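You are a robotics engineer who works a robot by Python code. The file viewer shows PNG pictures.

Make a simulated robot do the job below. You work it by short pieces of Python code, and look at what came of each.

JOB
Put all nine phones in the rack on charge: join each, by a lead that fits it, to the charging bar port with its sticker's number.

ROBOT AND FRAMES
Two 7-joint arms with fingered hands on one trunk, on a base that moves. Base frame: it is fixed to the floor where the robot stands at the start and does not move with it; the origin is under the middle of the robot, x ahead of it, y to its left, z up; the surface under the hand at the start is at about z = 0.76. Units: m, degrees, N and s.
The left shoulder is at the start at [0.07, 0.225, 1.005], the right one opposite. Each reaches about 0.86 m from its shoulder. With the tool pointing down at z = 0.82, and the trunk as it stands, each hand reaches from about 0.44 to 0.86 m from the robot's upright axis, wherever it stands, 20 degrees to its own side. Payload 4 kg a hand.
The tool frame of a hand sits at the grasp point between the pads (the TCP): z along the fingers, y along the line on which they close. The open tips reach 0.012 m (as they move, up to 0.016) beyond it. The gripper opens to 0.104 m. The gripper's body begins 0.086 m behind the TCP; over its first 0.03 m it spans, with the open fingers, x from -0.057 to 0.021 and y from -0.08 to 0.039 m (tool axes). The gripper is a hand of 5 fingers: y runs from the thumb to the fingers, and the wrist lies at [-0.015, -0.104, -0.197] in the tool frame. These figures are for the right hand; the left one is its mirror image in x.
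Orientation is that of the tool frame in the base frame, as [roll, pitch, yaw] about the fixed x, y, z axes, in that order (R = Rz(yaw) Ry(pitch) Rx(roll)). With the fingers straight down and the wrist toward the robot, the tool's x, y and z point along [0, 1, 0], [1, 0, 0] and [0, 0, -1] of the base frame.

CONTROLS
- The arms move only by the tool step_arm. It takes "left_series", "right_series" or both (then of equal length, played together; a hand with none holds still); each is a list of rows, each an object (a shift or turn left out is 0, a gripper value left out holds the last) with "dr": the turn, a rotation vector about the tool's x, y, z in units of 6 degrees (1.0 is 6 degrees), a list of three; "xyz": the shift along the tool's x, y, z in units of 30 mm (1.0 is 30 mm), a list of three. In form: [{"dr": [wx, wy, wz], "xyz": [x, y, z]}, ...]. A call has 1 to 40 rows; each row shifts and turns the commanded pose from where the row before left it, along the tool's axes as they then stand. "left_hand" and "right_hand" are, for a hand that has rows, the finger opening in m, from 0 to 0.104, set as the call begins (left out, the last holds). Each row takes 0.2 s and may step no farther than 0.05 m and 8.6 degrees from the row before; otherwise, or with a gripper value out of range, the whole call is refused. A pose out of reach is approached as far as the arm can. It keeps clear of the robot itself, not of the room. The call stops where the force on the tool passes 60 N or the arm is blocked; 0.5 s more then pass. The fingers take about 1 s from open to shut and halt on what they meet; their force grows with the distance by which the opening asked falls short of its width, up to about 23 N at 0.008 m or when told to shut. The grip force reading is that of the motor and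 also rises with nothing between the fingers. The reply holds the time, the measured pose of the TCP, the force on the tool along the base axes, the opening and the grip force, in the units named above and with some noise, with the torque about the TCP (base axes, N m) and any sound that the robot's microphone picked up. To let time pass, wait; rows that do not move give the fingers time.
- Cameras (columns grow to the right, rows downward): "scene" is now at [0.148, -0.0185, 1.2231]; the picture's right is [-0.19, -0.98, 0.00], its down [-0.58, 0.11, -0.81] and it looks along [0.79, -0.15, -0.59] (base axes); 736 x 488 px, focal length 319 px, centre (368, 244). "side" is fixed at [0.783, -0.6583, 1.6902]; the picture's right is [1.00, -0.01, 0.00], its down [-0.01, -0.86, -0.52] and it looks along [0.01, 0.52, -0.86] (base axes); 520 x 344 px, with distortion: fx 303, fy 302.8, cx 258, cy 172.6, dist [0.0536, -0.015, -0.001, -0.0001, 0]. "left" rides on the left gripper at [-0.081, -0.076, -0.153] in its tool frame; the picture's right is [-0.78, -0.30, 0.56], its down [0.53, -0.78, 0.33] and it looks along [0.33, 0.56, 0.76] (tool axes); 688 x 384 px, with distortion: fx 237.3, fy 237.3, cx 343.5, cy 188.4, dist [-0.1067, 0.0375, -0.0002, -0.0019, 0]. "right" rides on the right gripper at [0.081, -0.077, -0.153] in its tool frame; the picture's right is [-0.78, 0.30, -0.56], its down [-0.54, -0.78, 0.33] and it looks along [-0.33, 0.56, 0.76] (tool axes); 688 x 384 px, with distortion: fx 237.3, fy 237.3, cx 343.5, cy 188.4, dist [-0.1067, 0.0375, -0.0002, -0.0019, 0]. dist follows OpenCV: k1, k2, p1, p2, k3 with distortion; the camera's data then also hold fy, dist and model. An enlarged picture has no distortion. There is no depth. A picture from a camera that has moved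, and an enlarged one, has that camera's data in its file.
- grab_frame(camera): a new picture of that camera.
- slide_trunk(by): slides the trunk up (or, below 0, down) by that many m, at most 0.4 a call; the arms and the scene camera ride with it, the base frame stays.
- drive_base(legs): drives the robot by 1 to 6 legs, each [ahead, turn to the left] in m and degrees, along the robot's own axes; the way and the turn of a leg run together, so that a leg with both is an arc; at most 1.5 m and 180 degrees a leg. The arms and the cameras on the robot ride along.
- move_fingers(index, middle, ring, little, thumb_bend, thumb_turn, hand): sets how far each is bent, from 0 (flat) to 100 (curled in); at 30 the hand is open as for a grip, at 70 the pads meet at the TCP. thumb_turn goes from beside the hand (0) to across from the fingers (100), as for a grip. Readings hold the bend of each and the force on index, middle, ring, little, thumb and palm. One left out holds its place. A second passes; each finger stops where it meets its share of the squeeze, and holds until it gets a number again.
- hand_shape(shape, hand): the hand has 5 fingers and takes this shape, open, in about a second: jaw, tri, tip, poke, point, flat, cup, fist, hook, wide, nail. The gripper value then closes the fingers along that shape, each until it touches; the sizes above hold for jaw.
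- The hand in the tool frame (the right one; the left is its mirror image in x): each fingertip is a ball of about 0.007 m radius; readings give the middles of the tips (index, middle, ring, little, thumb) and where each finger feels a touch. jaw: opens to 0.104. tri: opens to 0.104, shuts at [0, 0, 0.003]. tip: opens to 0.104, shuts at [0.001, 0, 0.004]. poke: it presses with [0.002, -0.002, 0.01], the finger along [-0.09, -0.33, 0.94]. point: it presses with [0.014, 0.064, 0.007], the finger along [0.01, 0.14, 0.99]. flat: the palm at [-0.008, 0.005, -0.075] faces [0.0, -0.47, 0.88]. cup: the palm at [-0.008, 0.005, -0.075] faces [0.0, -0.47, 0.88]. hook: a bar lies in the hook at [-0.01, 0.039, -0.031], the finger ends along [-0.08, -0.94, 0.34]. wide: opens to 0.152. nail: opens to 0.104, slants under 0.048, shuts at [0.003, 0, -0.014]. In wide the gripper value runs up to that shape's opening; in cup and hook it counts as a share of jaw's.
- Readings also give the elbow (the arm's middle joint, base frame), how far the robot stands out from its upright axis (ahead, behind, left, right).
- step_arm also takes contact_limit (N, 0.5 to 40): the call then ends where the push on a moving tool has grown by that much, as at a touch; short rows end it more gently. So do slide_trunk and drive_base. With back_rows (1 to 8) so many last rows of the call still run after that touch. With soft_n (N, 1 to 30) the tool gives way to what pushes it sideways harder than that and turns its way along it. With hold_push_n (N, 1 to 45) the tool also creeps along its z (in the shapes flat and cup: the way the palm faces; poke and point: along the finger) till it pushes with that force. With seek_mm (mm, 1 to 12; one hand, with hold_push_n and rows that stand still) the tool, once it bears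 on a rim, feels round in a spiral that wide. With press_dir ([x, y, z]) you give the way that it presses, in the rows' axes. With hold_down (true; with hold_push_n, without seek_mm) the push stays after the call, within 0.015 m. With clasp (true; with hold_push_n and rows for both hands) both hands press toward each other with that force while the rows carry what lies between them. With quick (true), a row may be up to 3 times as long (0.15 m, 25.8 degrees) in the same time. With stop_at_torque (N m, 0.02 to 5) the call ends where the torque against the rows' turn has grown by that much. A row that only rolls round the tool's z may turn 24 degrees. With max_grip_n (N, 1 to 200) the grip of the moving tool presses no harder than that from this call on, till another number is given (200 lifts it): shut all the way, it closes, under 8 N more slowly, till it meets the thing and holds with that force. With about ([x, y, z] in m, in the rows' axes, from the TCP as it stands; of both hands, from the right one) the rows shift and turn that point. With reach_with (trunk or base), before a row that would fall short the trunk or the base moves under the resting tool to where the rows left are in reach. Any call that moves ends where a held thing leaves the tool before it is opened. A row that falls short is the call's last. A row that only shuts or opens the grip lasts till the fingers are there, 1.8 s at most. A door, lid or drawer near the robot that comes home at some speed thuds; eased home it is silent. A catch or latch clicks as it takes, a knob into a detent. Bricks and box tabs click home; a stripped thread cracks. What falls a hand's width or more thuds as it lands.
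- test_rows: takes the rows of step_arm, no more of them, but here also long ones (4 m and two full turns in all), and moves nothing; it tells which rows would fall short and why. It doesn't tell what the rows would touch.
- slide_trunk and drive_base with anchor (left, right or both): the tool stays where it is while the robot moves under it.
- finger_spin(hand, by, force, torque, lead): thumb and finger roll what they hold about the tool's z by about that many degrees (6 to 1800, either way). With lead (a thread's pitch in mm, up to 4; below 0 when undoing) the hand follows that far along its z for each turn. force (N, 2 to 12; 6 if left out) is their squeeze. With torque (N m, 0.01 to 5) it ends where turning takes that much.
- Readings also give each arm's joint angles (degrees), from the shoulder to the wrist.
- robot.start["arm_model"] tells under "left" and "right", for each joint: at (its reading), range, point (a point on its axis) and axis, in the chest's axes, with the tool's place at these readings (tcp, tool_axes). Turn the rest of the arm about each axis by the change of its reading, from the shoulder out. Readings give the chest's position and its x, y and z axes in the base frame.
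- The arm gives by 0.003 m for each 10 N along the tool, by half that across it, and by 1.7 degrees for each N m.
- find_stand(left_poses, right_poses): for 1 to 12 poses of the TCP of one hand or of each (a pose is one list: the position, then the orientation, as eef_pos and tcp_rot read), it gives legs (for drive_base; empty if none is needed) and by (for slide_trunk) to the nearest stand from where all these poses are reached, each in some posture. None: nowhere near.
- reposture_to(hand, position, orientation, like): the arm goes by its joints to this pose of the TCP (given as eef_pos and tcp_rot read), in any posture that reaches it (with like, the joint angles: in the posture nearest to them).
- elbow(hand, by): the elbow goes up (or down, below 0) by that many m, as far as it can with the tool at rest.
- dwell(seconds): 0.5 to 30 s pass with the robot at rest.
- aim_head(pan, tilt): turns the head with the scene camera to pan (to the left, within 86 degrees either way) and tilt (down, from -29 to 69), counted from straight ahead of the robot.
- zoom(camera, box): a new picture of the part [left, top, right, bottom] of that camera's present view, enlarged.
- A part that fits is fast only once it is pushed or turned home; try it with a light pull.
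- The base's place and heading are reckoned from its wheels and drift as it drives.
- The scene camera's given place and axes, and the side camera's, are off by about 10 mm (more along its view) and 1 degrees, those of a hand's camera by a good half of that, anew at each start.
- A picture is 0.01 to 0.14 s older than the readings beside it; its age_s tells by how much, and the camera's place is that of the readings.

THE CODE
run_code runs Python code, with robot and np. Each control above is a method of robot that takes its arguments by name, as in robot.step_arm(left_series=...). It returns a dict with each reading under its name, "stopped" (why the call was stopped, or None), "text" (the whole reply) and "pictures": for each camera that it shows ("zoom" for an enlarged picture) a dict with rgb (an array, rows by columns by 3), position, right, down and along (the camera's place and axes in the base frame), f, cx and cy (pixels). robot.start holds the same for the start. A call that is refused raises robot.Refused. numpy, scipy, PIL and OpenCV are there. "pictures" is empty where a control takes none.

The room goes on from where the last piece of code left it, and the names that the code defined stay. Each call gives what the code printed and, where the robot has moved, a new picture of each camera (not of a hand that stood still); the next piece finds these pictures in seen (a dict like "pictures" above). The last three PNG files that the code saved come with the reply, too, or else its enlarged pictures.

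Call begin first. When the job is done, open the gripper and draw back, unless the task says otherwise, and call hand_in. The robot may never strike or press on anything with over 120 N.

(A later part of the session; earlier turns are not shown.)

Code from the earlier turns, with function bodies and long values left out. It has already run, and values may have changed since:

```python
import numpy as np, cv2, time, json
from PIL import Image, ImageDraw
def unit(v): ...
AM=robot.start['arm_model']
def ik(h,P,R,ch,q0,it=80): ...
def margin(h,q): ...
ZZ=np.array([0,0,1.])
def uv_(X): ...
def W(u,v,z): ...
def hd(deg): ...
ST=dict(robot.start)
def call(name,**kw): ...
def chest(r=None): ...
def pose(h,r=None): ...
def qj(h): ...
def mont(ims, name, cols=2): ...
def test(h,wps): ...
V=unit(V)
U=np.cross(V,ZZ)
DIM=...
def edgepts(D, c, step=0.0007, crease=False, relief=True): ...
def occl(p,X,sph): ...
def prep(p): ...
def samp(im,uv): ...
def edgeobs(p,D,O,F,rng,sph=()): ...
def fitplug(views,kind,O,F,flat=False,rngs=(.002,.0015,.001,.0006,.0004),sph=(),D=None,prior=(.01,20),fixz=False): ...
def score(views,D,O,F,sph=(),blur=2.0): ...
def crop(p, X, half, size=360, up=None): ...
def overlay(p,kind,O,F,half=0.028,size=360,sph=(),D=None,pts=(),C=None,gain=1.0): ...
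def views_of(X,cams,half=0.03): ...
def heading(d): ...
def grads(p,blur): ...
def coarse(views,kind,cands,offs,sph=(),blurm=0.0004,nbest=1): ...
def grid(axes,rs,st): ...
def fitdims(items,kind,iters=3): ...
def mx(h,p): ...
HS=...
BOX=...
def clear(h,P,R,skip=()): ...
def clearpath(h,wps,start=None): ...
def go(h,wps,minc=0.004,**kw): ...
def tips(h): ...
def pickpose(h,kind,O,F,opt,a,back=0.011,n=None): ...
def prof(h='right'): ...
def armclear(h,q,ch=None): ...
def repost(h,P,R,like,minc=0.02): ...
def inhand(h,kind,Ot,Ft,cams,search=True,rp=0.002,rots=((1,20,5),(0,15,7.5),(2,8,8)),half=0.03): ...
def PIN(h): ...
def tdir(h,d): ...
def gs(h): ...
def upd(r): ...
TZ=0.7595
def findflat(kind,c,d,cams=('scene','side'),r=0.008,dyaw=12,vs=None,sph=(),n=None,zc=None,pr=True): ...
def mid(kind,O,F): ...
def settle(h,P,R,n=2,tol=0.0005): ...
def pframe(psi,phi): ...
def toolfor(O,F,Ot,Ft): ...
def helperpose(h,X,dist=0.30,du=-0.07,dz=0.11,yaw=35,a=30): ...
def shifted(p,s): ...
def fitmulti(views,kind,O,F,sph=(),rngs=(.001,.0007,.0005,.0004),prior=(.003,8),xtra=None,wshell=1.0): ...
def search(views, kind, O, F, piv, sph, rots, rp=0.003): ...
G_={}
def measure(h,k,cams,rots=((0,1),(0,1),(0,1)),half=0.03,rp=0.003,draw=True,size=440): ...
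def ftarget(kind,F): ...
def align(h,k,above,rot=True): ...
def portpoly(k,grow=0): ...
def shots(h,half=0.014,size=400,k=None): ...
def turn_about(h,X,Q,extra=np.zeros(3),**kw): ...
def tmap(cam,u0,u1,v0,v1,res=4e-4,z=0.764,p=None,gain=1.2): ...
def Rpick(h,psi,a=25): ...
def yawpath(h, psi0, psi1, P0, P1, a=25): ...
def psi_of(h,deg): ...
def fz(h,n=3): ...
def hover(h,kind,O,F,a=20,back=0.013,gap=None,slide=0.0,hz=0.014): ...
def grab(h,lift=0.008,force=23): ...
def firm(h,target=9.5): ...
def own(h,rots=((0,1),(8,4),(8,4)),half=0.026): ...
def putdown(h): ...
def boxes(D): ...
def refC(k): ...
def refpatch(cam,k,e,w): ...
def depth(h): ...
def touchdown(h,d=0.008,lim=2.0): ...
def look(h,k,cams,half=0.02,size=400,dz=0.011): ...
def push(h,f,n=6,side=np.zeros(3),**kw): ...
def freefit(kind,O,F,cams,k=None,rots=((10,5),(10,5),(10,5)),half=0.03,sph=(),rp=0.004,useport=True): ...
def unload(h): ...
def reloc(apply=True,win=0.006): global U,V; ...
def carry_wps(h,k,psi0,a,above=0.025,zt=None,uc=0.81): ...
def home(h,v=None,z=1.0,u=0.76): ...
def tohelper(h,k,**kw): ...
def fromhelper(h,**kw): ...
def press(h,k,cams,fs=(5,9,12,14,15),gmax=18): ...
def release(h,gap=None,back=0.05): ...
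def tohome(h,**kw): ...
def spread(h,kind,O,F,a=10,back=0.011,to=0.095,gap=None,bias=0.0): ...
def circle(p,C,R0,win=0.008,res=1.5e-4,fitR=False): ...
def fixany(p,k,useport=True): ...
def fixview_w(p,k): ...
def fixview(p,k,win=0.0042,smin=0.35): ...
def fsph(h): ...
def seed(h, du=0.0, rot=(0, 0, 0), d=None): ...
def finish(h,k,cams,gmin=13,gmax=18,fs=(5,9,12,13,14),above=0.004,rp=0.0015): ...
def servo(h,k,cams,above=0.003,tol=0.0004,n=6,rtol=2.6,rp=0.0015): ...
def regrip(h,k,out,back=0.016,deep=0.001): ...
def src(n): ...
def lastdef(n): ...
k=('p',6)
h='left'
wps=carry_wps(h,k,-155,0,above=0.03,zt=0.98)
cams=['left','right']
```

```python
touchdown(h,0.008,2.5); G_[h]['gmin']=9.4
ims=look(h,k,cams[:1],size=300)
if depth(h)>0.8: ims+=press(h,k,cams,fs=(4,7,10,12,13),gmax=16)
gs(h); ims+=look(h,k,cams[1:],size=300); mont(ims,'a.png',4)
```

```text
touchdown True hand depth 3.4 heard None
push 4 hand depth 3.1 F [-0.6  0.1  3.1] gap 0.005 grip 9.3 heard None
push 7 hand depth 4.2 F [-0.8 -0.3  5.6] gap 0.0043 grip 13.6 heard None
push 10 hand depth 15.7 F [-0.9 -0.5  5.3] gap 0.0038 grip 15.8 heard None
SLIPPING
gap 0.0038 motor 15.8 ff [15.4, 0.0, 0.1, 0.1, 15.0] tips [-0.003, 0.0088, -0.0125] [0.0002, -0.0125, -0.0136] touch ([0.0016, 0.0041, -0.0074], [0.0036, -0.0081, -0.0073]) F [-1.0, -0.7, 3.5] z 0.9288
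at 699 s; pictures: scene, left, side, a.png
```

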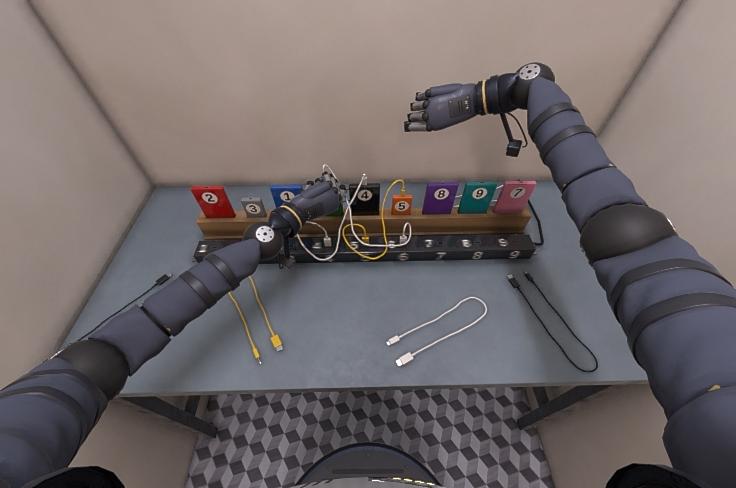

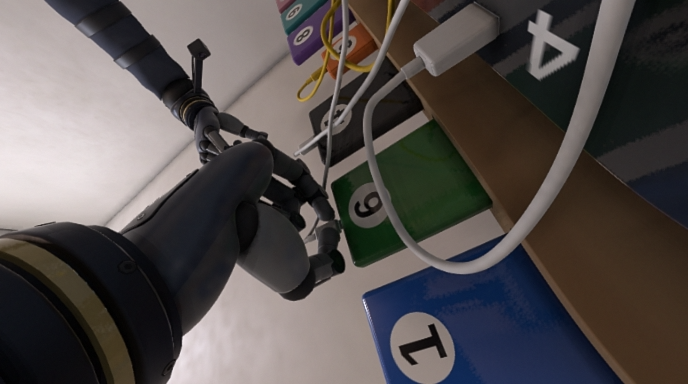

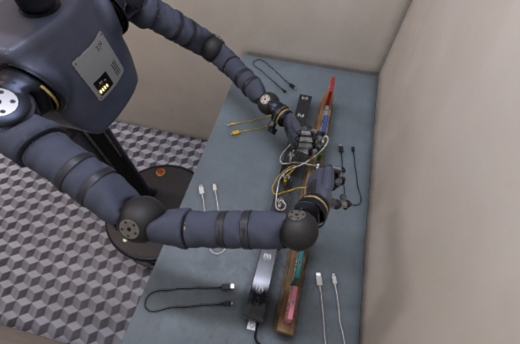

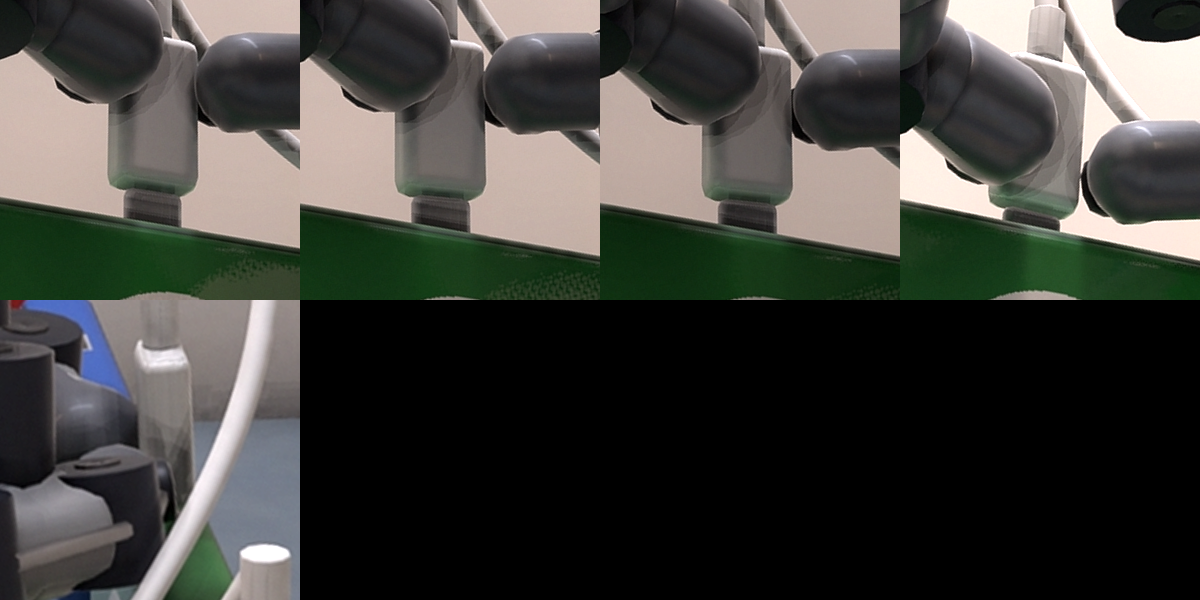

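```python
ims=regrip(h,k,0.003,back=0.016,deep=0.0005)
ims+=look(h,k,['right'],size=300)
mont(ims,'a.png',3)
```

```text
STOPPED: stopped in row 1 (left hand): the held thing left the tool; the commanded pose is now the measured one
unloaded [-1.3 -0.4  1.5]
regrip ('stk', 0.8, [-0.8, -1.0, 0.8]) [8.5 3.1 9.1]
regrip ('stk', 0.85, [-0.4, -0.6, -0.0]) [0.2 0.5 1.7]
gap 0.0087 motor 6.2 ff [5.0, 0.0, 0.0, 0.1, 4.3] tips [-0.0043, 0.0112, -0.0146] [-0.0021, -0.0122, -0.0154] touch ([-0.0028, 0.0062, -0.0144], [-0.0026, -0.0064, -0.0144]) F [-0.4, -1.4, 0.6] z 0.9357
at 707 s; pictures: scene, left, side, a.png
```

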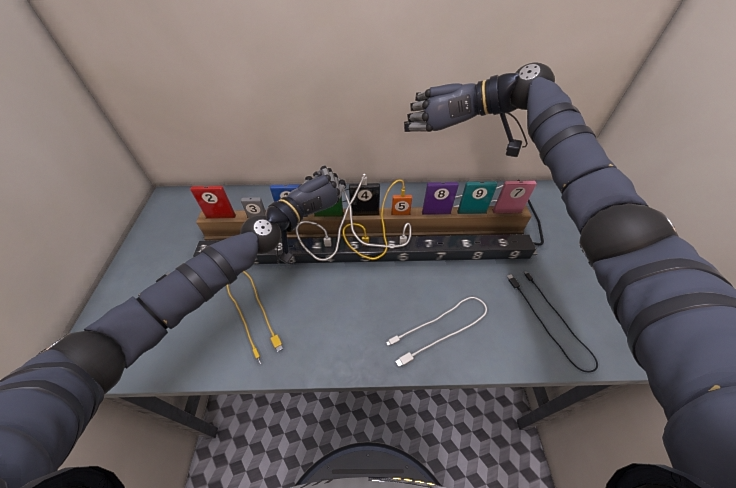

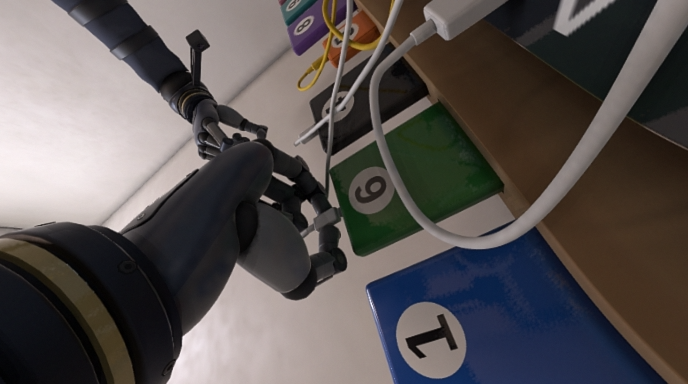

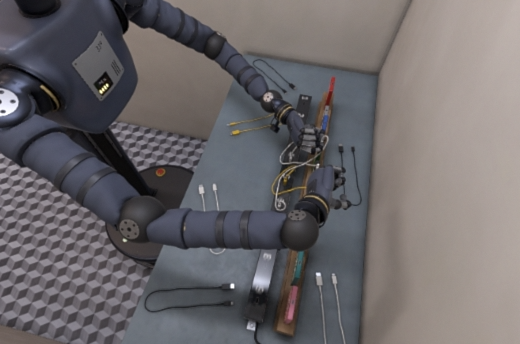

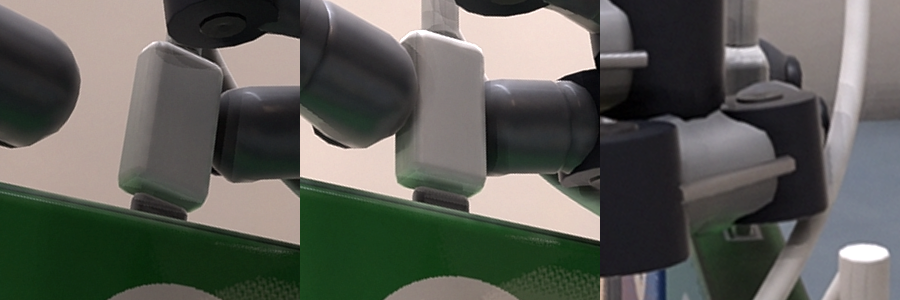

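```python
G_[h]['gmin']=11
ims=press(h,k,cams,fs=(5,9,12,13,14),gmax=17)
gs(h); ims+=look(h,k,cams[1:],size=300); mont(ims,'a.png',4)
```

```text
push 5 hand depth 3.9 F [ 0.2 -0.5  3.4] gap 0.008 grip 10.9 heard None
push 9 hand depth 4.9 F [ 0.6 -1.1  7.5] gap 0.0076 grip 16.9 heard None
push 12 hand depth 7.0 F [ 0.8 -1.6 11.2] gap 0.0075 grip 17.0 heard None
push 13 hand depth 9.9 F [ 0.9 -0.8 10.9] gap 0.0075 grip 16.9 heard snap
gap 0.0075 motor 16.9 ff [13.3, 0.0, 0.1, 0.1, 13.2] tips [-0.0033, 0.0114, -0.014] [0.0002, -0.0099, -0.016] touch ([-0.0035, 0.0069, -0.0136], [-0.0001, -0.005, -0.0163]) F [0.5, -0.2, 12.1] z 0.9293
at 714 s; pictures: scene, left, side, a.png
```

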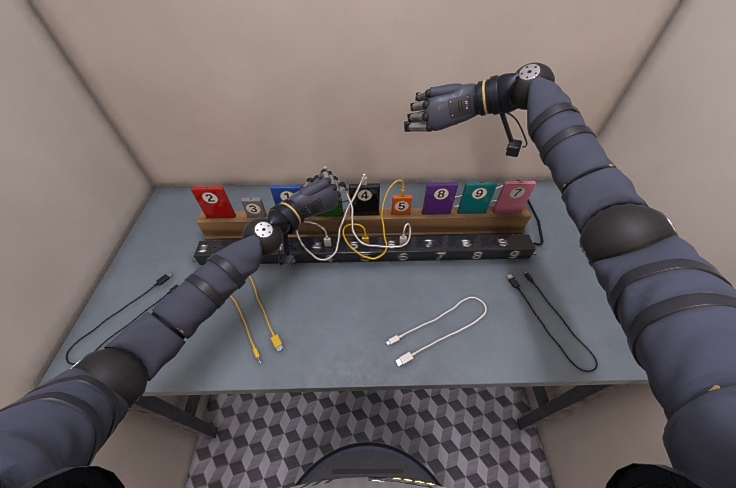

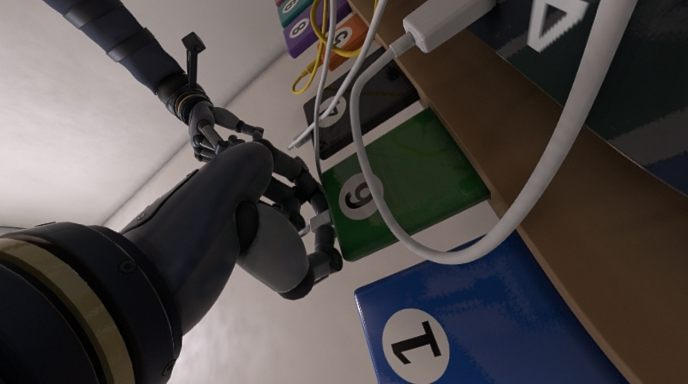

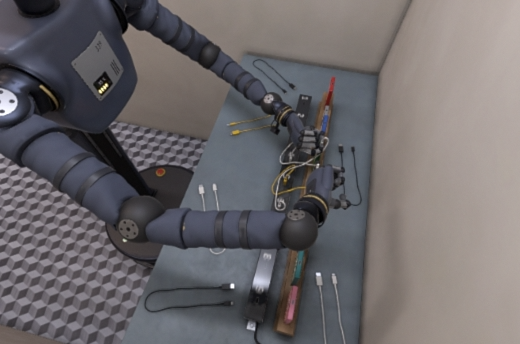

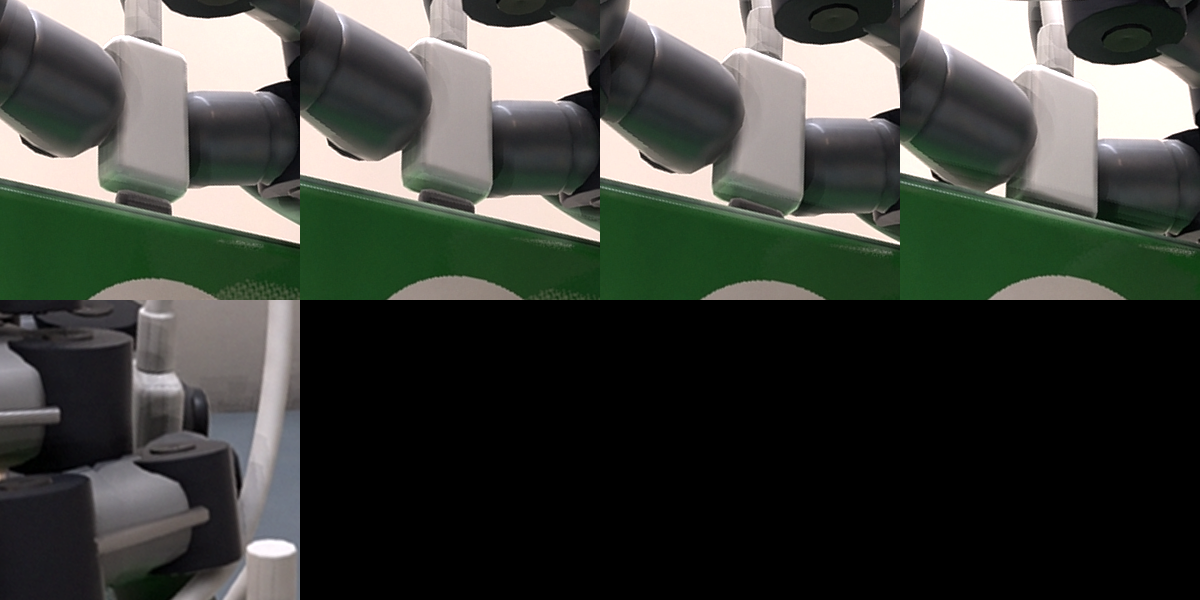

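```python
release(h)
ims=look(h,k,['left','right'],size=350)
tohome('left',v=0.36,z=1.02)
mont(ims,'a.png',2)
Image.fromarray(tmap('side',0.58,1.22,-0.6,0.72,res=1e-3)).save('b.png')
```

```text
unloaded [-0.2 -0.4  1.8]
at 729 s; pictures: scene, left, side, a.png, b.png
```

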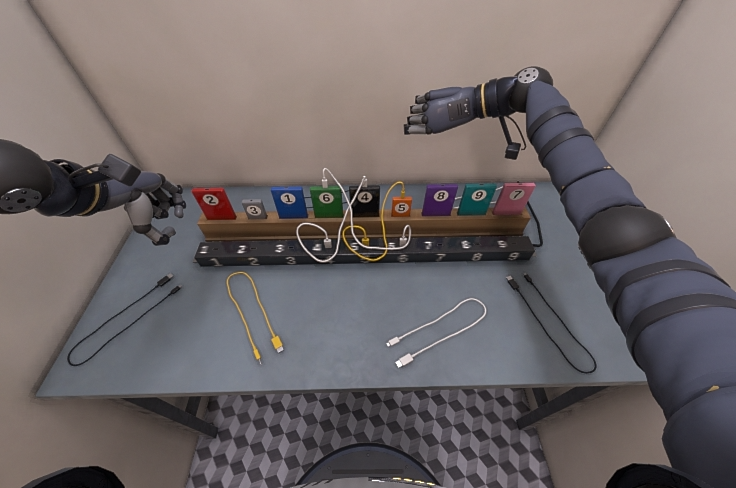

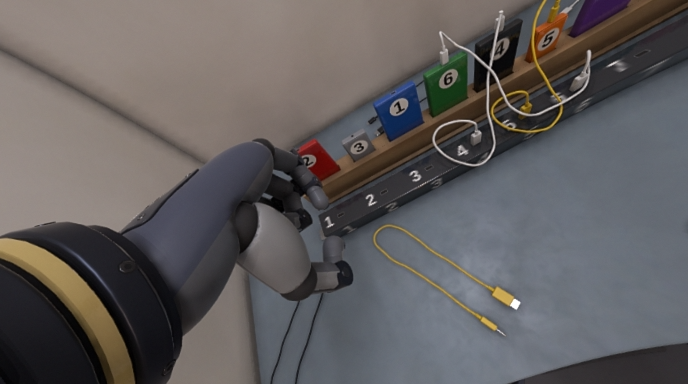

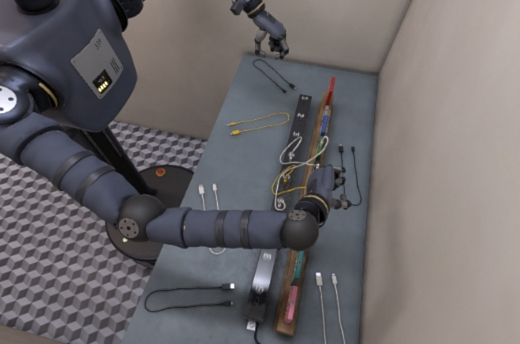

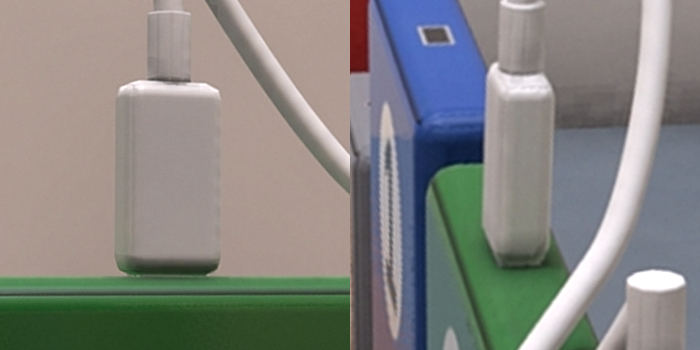

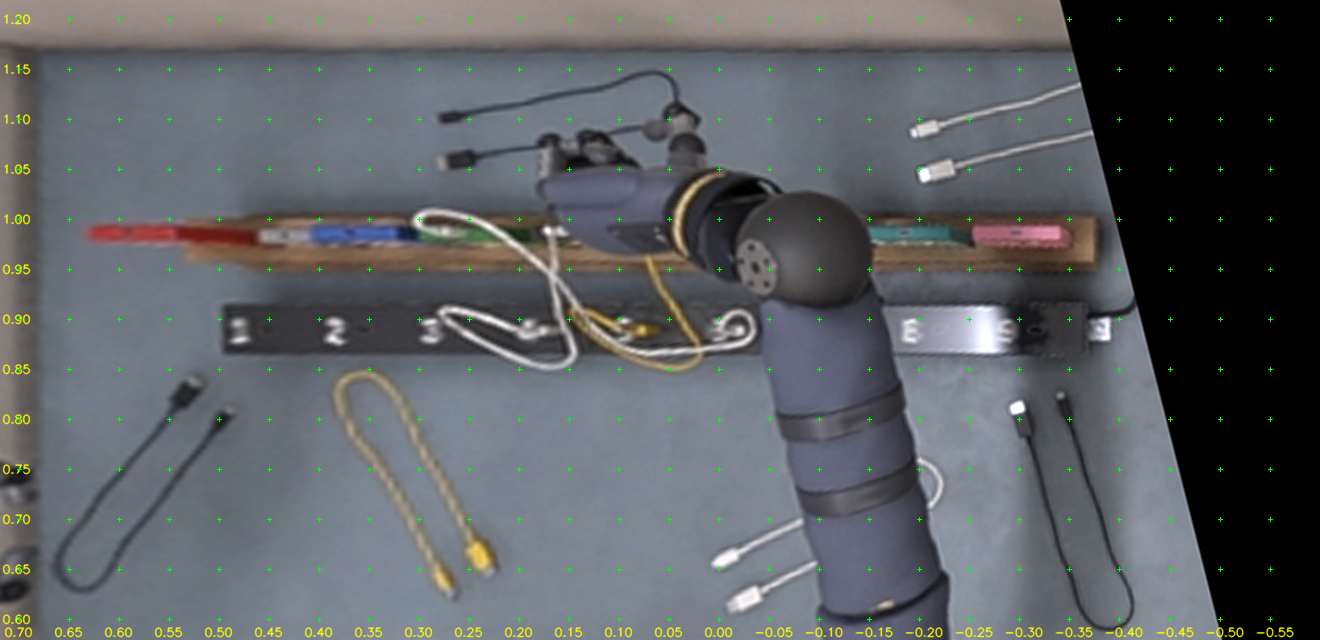

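```python
import time
fromhelper('right',v=-0.25,z=1.03)
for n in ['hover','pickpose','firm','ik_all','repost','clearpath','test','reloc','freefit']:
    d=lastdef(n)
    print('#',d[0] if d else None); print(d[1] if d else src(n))
print(HS); print(BOX)
print({k:v for k,v in ST.items() if 'stand' in k or 'base' in k or 'chest' in k or 'elbow' in k or 'out' in k})
```

```text
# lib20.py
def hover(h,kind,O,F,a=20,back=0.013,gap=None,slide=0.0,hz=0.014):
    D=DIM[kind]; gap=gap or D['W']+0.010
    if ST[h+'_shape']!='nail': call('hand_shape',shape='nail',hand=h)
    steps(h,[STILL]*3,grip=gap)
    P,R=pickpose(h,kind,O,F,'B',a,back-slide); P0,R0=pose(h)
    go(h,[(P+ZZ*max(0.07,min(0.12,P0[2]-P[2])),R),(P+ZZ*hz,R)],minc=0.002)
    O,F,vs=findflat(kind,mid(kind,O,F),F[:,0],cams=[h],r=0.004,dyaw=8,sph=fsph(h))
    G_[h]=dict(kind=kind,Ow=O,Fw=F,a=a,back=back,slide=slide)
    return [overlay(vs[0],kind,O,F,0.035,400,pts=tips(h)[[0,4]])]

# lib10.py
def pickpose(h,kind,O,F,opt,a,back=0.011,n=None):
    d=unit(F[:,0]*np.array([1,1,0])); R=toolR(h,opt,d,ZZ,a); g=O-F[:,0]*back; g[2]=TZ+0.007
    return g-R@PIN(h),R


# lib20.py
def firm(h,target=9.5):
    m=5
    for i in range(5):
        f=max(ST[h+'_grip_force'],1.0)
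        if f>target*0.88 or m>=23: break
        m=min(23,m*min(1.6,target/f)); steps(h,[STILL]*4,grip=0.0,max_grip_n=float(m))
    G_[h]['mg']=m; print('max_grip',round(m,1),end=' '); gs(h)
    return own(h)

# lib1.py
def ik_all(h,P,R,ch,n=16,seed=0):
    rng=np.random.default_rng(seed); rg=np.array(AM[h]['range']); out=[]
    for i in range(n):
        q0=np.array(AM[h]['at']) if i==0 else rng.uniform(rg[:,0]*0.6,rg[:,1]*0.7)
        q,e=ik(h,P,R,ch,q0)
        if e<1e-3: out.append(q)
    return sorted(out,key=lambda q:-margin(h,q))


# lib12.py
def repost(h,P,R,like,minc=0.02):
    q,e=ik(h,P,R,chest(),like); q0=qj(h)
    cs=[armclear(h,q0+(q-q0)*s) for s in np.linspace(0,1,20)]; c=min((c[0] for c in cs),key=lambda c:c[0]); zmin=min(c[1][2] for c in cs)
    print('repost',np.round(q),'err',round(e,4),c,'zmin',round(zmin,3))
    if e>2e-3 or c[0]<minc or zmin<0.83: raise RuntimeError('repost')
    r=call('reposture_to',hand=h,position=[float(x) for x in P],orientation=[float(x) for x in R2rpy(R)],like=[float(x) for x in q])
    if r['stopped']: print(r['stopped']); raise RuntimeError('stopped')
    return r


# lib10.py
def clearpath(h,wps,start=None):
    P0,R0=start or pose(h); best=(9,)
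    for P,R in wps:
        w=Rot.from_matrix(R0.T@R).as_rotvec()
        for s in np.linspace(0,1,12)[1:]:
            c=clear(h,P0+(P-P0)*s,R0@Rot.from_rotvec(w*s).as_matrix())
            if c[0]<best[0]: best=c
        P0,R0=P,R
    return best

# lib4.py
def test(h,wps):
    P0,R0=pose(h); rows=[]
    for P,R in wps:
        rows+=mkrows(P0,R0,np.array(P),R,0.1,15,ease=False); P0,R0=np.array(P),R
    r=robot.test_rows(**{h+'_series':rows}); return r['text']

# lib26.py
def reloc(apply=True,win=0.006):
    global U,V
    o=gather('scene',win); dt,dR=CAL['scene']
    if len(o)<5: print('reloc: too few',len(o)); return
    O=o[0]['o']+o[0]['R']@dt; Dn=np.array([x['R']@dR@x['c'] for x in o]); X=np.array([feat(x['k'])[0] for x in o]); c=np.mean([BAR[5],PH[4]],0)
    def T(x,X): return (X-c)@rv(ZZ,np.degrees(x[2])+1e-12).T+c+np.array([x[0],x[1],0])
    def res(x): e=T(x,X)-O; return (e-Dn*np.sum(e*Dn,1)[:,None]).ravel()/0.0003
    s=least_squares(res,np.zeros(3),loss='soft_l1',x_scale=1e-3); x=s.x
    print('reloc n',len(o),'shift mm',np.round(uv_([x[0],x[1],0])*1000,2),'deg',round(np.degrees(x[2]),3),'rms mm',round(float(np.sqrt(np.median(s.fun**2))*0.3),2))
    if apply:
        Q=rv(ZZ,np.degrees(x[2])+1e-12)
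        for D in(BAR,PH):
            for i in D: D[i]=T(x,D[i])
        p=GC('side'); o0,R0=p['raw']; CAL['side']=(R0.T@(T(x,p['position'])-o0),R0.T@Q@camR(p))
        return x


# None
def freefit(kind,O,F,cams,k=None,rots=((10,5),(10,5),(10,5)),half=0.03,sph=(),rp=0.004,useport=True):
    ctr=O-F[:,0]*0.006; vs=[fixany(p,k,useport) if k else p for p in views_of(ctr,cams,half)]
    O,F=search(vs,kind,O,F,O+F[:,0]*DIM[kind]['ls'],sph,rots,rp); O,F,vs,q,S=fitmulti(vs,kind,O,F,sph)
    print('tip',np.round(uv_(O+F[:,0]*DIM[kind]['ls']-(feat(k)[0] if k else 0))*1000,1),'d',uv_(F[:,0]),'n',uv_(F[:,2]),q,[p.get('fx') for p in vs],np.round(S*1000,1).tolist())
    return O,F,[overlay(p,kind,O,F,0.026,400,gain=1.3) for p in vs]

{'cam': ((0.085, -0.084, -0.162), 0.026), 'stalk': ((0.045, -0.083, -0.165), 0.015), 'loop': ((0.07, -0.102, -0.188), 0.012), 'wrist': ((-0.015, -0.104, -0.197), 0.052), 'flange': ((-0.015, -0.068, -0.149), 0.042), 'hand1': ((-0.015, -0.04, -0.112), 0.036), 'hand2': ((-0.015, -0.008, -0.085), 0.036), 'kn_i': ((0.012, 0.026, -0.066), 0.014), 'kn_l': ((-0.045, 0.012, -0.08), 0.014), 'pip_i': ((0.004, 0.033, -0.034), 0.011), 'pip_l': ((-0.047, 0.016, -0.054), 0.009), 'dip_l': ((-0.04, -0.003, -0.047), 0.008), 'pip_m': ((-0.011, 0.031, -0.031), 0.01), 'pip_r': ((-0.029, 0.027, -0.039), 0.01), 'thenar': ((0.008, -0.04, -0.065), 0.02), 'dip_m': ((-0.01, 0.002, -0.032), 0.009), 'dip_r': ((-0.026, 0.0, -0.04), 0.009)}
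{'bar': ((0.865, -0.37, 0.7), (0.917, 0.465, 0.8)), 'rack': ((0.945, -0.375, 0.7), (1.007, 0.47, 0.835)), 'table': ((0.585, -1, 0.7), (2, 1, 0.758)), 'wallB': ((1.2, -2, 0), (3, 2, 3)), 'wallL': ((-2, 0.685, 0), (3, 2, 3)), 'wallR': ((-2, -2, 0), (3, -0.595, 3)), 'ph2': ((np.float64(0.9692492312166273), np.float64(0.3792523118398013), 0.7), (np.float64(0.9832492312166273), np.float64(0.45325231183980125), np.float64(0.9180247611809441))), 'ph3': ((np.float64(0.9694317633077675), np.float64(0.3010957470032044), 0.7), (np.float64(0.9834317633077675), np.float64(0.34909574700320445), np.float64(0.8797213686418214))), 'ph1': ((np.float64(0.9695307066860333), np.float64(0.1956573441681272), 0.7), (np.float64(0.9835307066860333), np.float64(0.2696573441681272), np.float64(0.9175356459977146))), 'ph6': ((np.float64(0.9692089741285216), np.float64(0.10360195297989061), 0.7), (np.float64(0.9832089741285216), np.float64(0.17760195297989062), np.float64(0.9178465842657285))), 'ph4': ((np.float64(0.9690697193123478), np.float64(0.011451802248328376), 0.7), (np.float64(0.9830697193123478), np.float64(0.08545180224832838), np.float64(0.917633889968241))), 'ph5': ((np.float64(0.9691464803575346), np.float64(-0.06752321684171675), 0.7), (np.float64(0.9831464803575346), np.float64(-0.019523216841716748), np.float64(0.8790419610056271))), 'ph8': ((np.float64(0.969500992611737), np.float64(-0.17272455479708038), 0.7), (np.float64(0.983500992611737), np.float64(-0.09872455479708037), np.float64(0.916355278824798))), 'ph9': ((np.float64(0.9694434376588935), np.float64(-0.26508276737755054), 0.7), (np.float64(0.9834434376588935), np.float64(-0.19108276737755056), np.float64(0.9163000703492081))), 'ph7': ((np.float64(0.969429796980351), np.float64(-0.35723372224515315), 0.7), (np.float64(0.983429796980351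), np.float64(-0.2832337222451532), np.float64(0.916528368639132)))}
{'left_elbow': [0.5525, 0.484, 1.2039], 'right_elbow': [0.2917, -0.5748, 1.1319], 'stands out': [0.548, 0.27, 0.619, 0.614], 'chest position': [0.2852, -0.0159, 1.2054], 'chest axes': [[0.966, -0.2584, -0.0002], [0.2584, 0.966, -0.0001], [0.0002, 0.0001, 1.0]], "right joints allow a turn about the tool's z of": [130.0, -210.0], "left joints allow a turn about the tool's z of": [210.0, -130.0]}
at 736 s; pictures: scene, right, side
```

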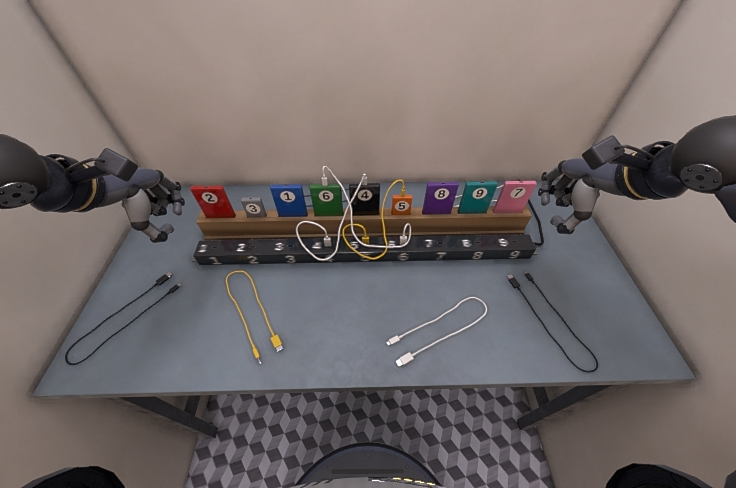

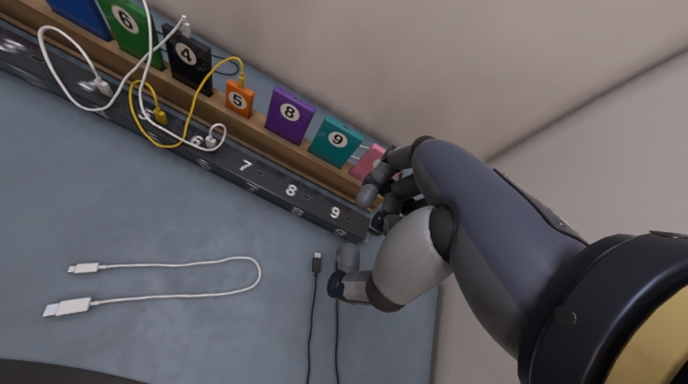

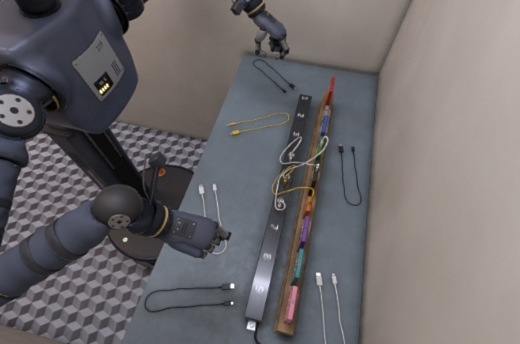

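```python
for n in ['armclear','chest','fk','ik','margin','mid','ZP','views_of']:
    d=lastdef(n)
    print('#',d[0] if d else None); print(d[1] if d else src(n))
PLB={}
ims=[]
for nm,kind,u,v,ps in [('bA','A',1.06,0.262,98),('bM','M',1.103,0.268,100),('wA','A',1.049,-0.218,106),('wC','C',1.092,-0.206,106)]:
    O,F,vs=findflat(kind,W(u,v,0),hd(ps),cams=['side'],r=0.012,dyaw=12); PLB[nm]=(kind,O,F); ims.append(overlay(vs[0],kind,O,F,0.04,300,gain=1.5))
mont(ims,'a.png',4)
for nm,(kind,O,F) in PLB.items():
    for h in ['left','right']:
        for opt in 'AB':
            print(nm,h,opt,[ (a,clear(h,*pickpose(h,kind,O,F,opt,a,0.011))) for a in (-10,0,10,20,30)])
```

```text
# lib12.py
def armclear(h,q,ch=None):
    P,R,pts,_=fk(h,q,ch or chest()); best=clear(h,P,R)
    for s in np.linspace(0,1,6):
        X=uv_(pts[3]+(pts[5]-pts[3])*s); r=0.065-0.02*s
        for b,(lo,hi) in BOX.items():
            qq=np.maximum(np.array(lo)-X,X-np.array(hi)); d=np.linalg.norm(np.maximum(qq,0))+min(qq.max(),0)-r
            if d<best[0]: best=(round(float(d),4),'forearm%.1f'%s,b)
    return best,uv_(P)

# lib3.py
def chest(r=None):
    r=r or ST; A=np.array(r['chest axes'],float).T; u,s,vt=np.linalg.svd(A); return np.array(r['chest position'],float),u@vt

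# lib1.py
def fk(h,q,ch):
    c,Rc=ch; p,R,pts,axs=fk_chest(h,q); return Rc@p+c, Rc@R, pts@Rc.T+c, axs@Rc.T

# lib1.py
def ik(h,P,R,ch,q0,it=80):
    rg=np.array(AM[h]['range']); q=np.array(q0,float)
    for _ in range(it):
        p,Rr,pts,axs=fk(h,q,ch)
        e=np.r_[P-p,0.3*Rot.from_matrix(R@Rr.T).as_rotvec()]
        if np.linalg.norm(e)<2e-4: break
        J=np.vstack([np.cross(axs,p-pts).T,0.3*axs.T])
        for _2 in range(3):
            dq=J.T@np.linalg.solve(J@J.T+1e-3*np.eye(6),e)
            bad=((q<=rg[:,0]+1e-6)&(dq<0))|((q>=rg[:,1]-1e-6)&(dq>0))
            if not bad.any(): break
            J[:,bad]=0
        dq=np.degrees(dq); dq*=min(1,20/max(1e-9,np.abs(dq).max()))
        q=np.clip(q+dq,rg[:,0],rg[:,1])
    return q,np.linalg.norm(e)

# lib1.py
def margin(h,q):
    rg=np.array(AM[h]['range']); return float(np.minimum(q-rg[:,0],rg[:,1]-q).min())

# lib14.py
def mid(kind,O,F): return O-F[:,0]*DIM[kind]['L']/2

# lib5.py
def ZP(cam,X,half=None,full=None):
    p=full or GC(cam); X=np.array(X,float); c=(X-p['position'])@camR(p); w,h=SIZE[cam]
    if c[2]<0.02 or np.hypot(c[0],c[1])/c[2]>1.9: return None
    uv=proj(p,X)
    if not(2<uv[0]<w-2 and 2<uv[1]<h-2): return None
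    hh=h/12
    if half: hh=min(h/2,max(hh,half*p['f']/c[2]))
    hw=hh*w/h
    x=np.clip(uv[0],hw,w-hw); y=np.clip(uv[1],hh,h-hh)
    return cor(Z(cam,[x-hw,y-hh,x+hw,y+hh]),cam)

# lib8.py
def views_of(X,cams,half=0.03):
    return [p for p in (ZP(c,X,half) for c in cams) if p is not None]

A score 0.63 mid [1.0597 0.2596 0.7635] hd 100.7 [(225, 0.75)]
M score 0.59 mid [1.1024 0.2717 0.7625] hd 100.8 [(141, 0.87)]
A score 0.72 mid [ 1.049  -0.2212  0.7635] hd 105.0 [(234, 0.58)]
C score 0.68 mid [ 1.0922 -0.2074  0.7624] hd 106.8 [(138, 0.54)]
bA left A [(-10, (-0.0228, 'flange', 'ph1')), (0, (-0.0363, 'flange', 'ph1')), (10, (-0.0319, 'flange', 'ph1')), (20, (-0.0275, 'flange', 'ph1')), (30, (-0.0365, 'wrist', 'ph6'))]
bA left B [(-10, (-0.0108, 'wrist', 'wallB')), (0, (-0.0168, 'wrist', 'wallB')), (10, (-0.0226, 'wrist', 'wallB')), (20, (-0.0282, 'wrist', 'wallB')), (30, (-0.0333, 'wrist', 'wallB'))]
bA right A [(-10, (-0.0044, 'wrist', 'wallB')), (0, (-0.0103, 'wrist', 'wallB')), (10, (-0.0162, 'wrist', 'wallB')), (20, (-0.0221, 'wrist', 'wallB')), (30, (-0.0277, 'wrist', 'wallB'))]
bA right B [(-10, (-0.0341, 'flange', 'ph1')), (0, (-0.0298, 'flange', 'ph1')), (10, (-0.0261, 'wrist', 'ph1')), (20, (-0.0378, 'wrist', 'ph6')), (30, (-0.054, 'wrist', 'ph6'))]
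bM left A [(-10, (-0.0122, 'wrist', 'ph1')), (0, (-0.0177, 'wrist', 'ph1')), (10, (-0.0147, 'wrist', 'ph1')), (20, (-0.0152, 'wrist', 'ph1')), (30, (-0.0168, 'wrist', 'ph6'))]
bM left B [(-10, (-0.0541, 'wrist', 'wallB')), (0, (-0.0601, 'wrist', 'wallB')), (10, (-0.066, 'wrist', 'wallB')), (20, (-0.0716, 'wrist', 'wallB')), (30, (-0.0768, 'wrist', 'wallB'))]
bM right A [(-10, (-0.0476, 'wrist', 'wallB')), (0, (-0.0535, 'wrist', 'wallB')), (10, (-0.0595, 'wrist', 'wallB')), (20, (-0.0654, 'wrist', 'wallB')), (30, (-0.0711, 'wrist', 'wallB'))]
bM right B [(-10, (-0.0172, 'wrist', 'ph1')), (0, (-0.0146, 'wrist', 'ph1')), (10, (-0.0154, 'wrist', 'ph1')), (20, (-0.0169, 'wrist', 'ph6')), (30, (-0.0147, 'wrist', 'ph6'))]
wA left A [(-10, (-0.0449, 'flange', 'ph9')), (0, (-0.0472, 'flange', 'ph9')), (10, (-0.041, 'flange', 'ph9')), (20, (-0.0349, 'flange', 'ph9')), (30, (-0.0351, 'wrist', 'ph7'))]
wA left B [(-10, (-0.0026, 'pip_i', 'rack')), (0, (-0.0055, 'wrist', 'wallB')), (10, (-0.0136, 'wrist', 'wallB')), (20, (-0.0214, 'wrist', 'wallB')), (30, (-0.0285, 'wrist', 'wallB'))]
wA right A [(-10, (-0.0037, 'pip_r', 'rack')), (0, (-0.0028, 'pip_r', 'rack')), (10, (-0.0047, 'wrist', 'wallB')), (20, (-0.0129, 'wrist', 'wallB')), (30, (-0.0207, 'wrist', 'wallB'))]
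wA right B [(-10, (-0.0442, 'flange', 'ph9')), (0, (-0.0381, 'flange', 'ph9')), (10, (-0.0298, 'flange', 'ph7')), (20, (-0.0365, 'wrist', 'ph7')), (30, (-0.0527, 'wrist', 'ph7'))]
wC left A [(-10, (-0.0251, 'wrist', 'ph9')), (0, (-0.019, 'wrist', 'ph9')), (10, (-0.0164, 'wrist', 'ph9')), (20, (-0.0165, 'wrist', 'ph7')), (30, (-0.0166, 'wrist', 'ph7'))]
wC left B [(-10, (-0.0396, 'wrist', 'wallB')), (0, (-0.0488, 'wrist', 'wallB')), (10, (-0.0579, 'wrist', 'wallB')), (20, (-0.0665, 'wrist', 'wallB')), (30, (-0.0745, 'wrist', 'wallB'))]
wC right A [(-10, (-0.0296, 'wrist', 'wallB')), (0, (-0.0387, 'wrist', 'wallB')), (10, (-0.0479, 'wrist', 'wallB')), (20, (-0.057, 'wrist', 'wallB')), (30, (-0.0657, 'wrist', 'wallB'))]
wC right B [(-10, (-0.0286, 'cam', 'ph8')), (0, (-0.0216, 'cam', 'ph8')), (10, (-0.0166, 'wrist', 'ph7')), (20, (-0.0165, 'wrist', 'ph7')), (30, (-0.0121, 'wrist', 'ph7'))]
at 736 s; pictures: a.png
```

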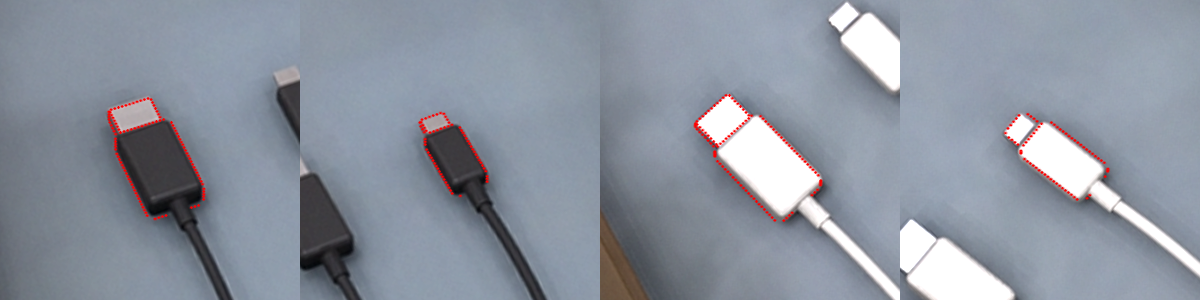

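```python
code='''
BOX['cords64']=((0.90,0.0,0.8),(1.0,0.19,0.99)); BOX['cords5']=((0.92,-0.07,0.8),(0.995,0.0,0.945))
BOX['wallB']=((1.18,-2,0),(3,2,3))
TIPP={'point':(0.0139,0.063,0.0),'poke':(0.0026,0.0003,0.0034)}
FDIR={'point':(0.01,0.14,0.99),'poke':(-0.09,-0.33,0.94)}
def Rfinger(h,shape,yaw,tu,tv):
    # finger points down, leaning by tu (tip ahead) and tv (tip to the left); yaw: heading of the tool's y
    f=unit(np.array(mx(h,FDIR[shape]))); y=unit(np.array([0,1.,0])-f*f[1]); Tl=np.stack([np.cross(y,f),y,f],1)
    d=unit(-ZZ+U*np.tan(np.radians(tu))+V*np.tan(np.radians(tv))); yy=unit(hd(yaw)-d*(hd(yaw)@d)); Tw=np.stack([np.cross(yy,d),yy,d],1)
    return Tw@Tl.T
def fingerpose(h,shape,X,yaw,tu,tv):
    R=Rfinger(h,shape,yaw,tu,tv); return X-R@mx(h,TIPP[shape]),R
'''
open('lib38.py','w').write(code); exec(code)
c0,Rc=chest()
print(np.round(qj('left')),np.round(qj('right')),AM['left']['range'])
def scan(h,pts,shape,fw,dz,yaws,tus,tvs):
    out=[]; ch=(c0+U*fw+ZZ*dz,Rc)
    for yaw in yaws:
        for tu in tus:
            for tv in tvs:
                q=qj(h); worst=(9,); mg=99; ok=True
                for X in pts:
                    P,R=fingerpose(h,shape,X,yaw,tu,tv)
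                    if clear(h,P,R)[0]<0.008: ok=False;break
                    q,e=ik(h,P,R,ch,q,it=40)
                    if e>1e-3: ok=False;break
                    c=armclear(h,q,ch)[0]; worst=min(worst,c,key=lambda c:c[0]); mg=min(mg,margin(h,q))
                if ok: out.append((worst[0],yaw,tu,tv,round(mg),worst[1:],np.round(q).tolist()))
    return sorted(out,key=lambda o:-o[0])
for fw,dz in [(0,0),(0,-0.12),(0.1,0),(0.1,-0.1),(0.16,0)]:
    o=scan('left',[W(1.10,0.272,0.7725),W(1.08,0.58,0.7725)],'point',fw,dz,(-60,-30,0,30),(-10,0,10,20),(-20,0,20))
    print(fw,dz,len(o)); [print('  ',x) for x in o[:4]]
```

```text
[ 89.  84. -87. 125.  70. -59.  51.] [ 39.  73. -28. 125.  67. -73.  46.] [[-66.0, 170.0], [-23.0, 147.0], [-147.0, 147.0], [2.0, 144.0], [-164.0, 164.0], [-115.0, 115.0], [-172.0, 172.0]]
0 0 0
0 -0.12 0
0.1 0 0
0.1 -0.1 1
   (0.0138, 30, -10, -20, 17, ('wrist', 'wallL'), [79.0, 43.0, -83.0, 19.0, 99.0, -69.0, 5.0])
0.16 0 1
   (0.0139, 30, -10, -20, 40, ('wrist', 'wallL'), [67.0, 55.0, -88.0, 42.0, 105.0, -55.0, 13.0])
at 736 s; pictures: none, as the robot has not moved
```

```python
for shape in ['point','poke']:
  for fw,dz in [(0.1,-0.05),(0.18,-0.05),(0.18,0.05)]:
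    for X in [W(1.10,0.272,0.7725),W(1.08,0.56,0.7725)]:
        o=scan('left',[X],shape,fw,dz,(-90,-45,0,45,90),(-20,-10,0,10,20),(-20,0,20))
        print(shape,fw,dz,uv_(X),len(o)); [print('  ',x) for x in o[:3]]
```

```text
point 0.1 -0.05 [1.1    0.272  0.7725] 10
   (0.0328, -45, -10, 0, 19, ('thenar', 'rack'), [75.0, 21.0, -88.0, 21.0, 110.0, -66.0, -50.0])
   (0.0311, -90, 20, 20, 45, ('cam', 'ph2'), [79.0, 28.0, -95.0, 47.0, 93.0, -53.0, -74.0])
   (0.0257, 0, -20, -20, 38, ('thenar', 'rack'), [75.0, 30.0, -89.0, 40.0, 106.0, -63.0, 6.0])
point 0.1 -0.05 [1.08   0.56   0.7725] 19
   (0.0437, 45, -10, -20, 24, ('pip_m', 'table'), [76.0, 40.0, -91.0, 26.0, 96.0, -66.0, 30.0])
   (0.0389, 90, 10, -20, 38, ('flange', 'ph2'), [76.0, 41.0, -90.0, 40.0, 80.0, -67.0, 93.0])
   (0.0381, 45, 0, -20, 46, ('pip_m', 'table'), [74.0, 52.0, -92.0, 48.0, 93.0, -52.0, 42.0])
point 0.18 -0.05 [1.1    0.272  0.7725] 15
   (0.0328, -45, -10, 0, 53, ('thenar', 'rack'), [76.0, 44.0, -94.0, 65.0, 103.0, -56.0, -28.0])
   (0.0312, -90, 20, 20, 47, ('cam', 'ph2'), [81.0, 43.0, -100.0, 77.0, 83.0, -50.0, -55.0])
   (0.0258, 0, -20, -20, 53, ('thenar', 'rack'), [75.0, 47.0, -94.0, 72.0, 99.0, -56.0, 22.0])
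point 0.18 -0.05 [1.08   0.56   0.7725] 25
   (0.0462, 0, -20, 0, 49, ('wrist', 'wallL'), [78.0, 57.0, -95.0, 51.0, 95.0, -65.0, -6.0])
   (0.0437, 45, -10, -20, 52, ('pip_m', 'table'), [77.0, 62.0, -95.0, 64.0, 90.0, -61.0, 48.0])
   (0.0417, 45, -20, -20, 41, ('cam', 'wallB'), [78.0, 53.0, -94.0, 49.0, 92.0, -74.0, 42.0])
point 0.18 0.05 [1.1    0.272  0.7725] 14
   (0.0328, -45, -10, 0, 49, ('thenar', 'rack'), [67.0, 36.0, -96.0, 51.0, 108.0, -48.0, -39.0])
   (0.0311, -90, 20, 20, 42, ('cam', 'ph2'), [73.0, 37.0, -105.0, 65.0, 85.0, -38.0, -58.0])
   (0.0258, 0, -20, -20, 50, ('thenar', 'rack'), [67.0, 40.0, -97.0, 59.0, 104.0, -46.0, 13.0])
point 0.18 0.05 [1.08   0.56   0.7725] 24
   (0.0462, 0, -20, 0, 32, ('wrist', 'wallL'), [67.0, 47.0, -97.0, 34.0, 103.0, -55.0, -15.0])
   (0.0437, 45, -10, -20, 48, ('pip_m', 'table'), [67.0, 54.0, -98.0, 50.0, 96.0, -50.0, 42.0])
   (0.0416, 45, -20, -20, 29, ('cam', 'wallB'), [68.0, 43.0, -96.0, 31.0, 98.0, -64.0, 33.0])
poke 0.1 -0.05 [1.1    0.272  0.7725] 0
poke 0.1 -0.05 [1.08   0.56   0.7725] 8
   (0.0342, 45, -10, -20, 45, ('pip_m', 'table'), [72.0, 49.0, -94.0, 47.0, 66.0, -37.0, 66.0])
   (0.0329, 45, -20, -20, 30, ('pip_m', 'table'), [73.0, 40.0, -92.0, 32.0, 76.0, -47.0, 49.0])
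   (0.0312, 0, 10, 0, 46, ('cam', 'rack'), [62.0, 56.0, -96.0, 48.0, 43.0, 15.0, 55.0])
poke 0.18 -0.05 [1.1    0.272  0.7725] 3
   (0.0111, -45, -20, 20, 53, ('kn_l', 'wallB'), [74.0, 38.0, -94.0, 62.0, 104.0, -47.0, -27.0])
   (0.0091, -90, 10, 20, 43, ('cam', 'ph2'), [71.0, 33.0, -86.0, 47.0, 121.0, -65.0, -90.0])
   (0.0069, -45, -20, 0, 37, ('forearm0.8', 'ph2'), [65.0, 39.0, -82.0, 51.0, 127.0, -51.0, -48.0])
poke 0.18 -0.05 [1.08   0.56   0.7725] 8
   (0.0342, 45, -10, -20, 49, ('pip_m', 'table'), [72.0, 65.0, -98.0, 74.0, 52.0, -39.0, 84.0])
   (0.0329, 45, -20, -20, 50, ('pip_m', 'table'), [74.0, 60.0, -97.0, 66.0, 64.0, -49.0, 70.0])
   (0.0313, 0, 10, 0, 68, ('cam', 'rack'), [34.0, 69.0, -61.0, 70.0, 41.0, 7.0, 42.0])
poke 0.18 0.05 [1.1    0.272  0.7725] 3
   (0.0112, -45, -20, 0, 20, ('kn_l', 'wallB'), [57.0, 23.0, -75.0, 22.0, 131.0, -56.0, -69.0])
   (0.0111, -45, -20, 20, 42, ('kn_l', 'wallB'), [64.0, 29.0, -94.0, 44.0, 111.0, -41.0, -41.0])
   (0.0091, -90, 10, 20, 10, ('cam', 'ph2'), [63.0, 15.0, -83.0, 12.0, 125.0, -68.0, -111.0])
poke 0.18 0.05 [1.08   0.56   0.7725] 8
   (0.0342, 45, -10, -20, 45, ('pip_m', 'table'), [62.0, 55.0, -102.0, 58.0, 48.0, -27.0, 91.0])
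   (0.0329, 45, -20, -20, 47, ('pip_m', 'table'), [64.0, 50.0, -100.0, 50.0, 67.0, -36.0, 69.0])
   (0.0312, 0, 10, 0, 46, ('cam', 'rack'), [28.0, 53.0, -54.0, 48.0, 20.0, 18.0, 53.0])
at 736 s; pictures: none, as the robot has not moved
```

```python
code='''
def itip(h): return tips(h)[0]
def fhover(h,kind,O,F,yaw,tu,tv,hz=0.02,cams=None,via=True):
    if ST[h+'_shape']!='point': call('hand_shape',shape='point',hand=h)
    X=mid(kind,O,F).copy(); X[2]=TZ+DIM[kind]['T']+0.007
    P,R=fingerpose(h,'point',X,yaw,tu,tv); P0,R0=pose(h)
    go(h,([(P+ZZ*max(0.07,min(0.2,P0[2]-P[2])),R)] if via else [])+[(P+ZZ*hz,R)],minc=0.006)
    sph=[(itip(h),0.0085)]
    O,F,vs=findflat(kind,mid(kind,O,F),F[:,0],cams=cams or [h],r=0.006,dyaw=8,sph=sph)
    G_[h]=dict(kind=kind,Ow=O,Fw=F,ori=(yaw,tu,tv))
    print('tip',uv_(itip(h)),ST[h+'_fingertips'][0])
    return [overlay(p,kind,O,F,0.045,400,pts=[itip(h)],gain=1.3) for p in vs]
'''
open('lib39.py','w').write(code); exec(code)
h='right'
O,F,vs=findflat('C',W(0.66,-0.006,0),hd(116),cams=['scene'],r=0.01)
ims=fhover(h,'C',O,F,45,-5,0)
mont(ims,'a.png',2)
```

```text
C score 0.7 mid [ 0.6621 -0.0069  0.7624] hd 115.9 [(124, 0.76)]
C score 0.66 mid [ 0.6601 -0.0077  0.7624] hd 116.6 [(122, 0.85)]
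tip [ 0.662  -0.0065  0.7923] [0.014, 0.0631, 0.0003]
at 742 s; pictures: scene, right, side, a.png
```

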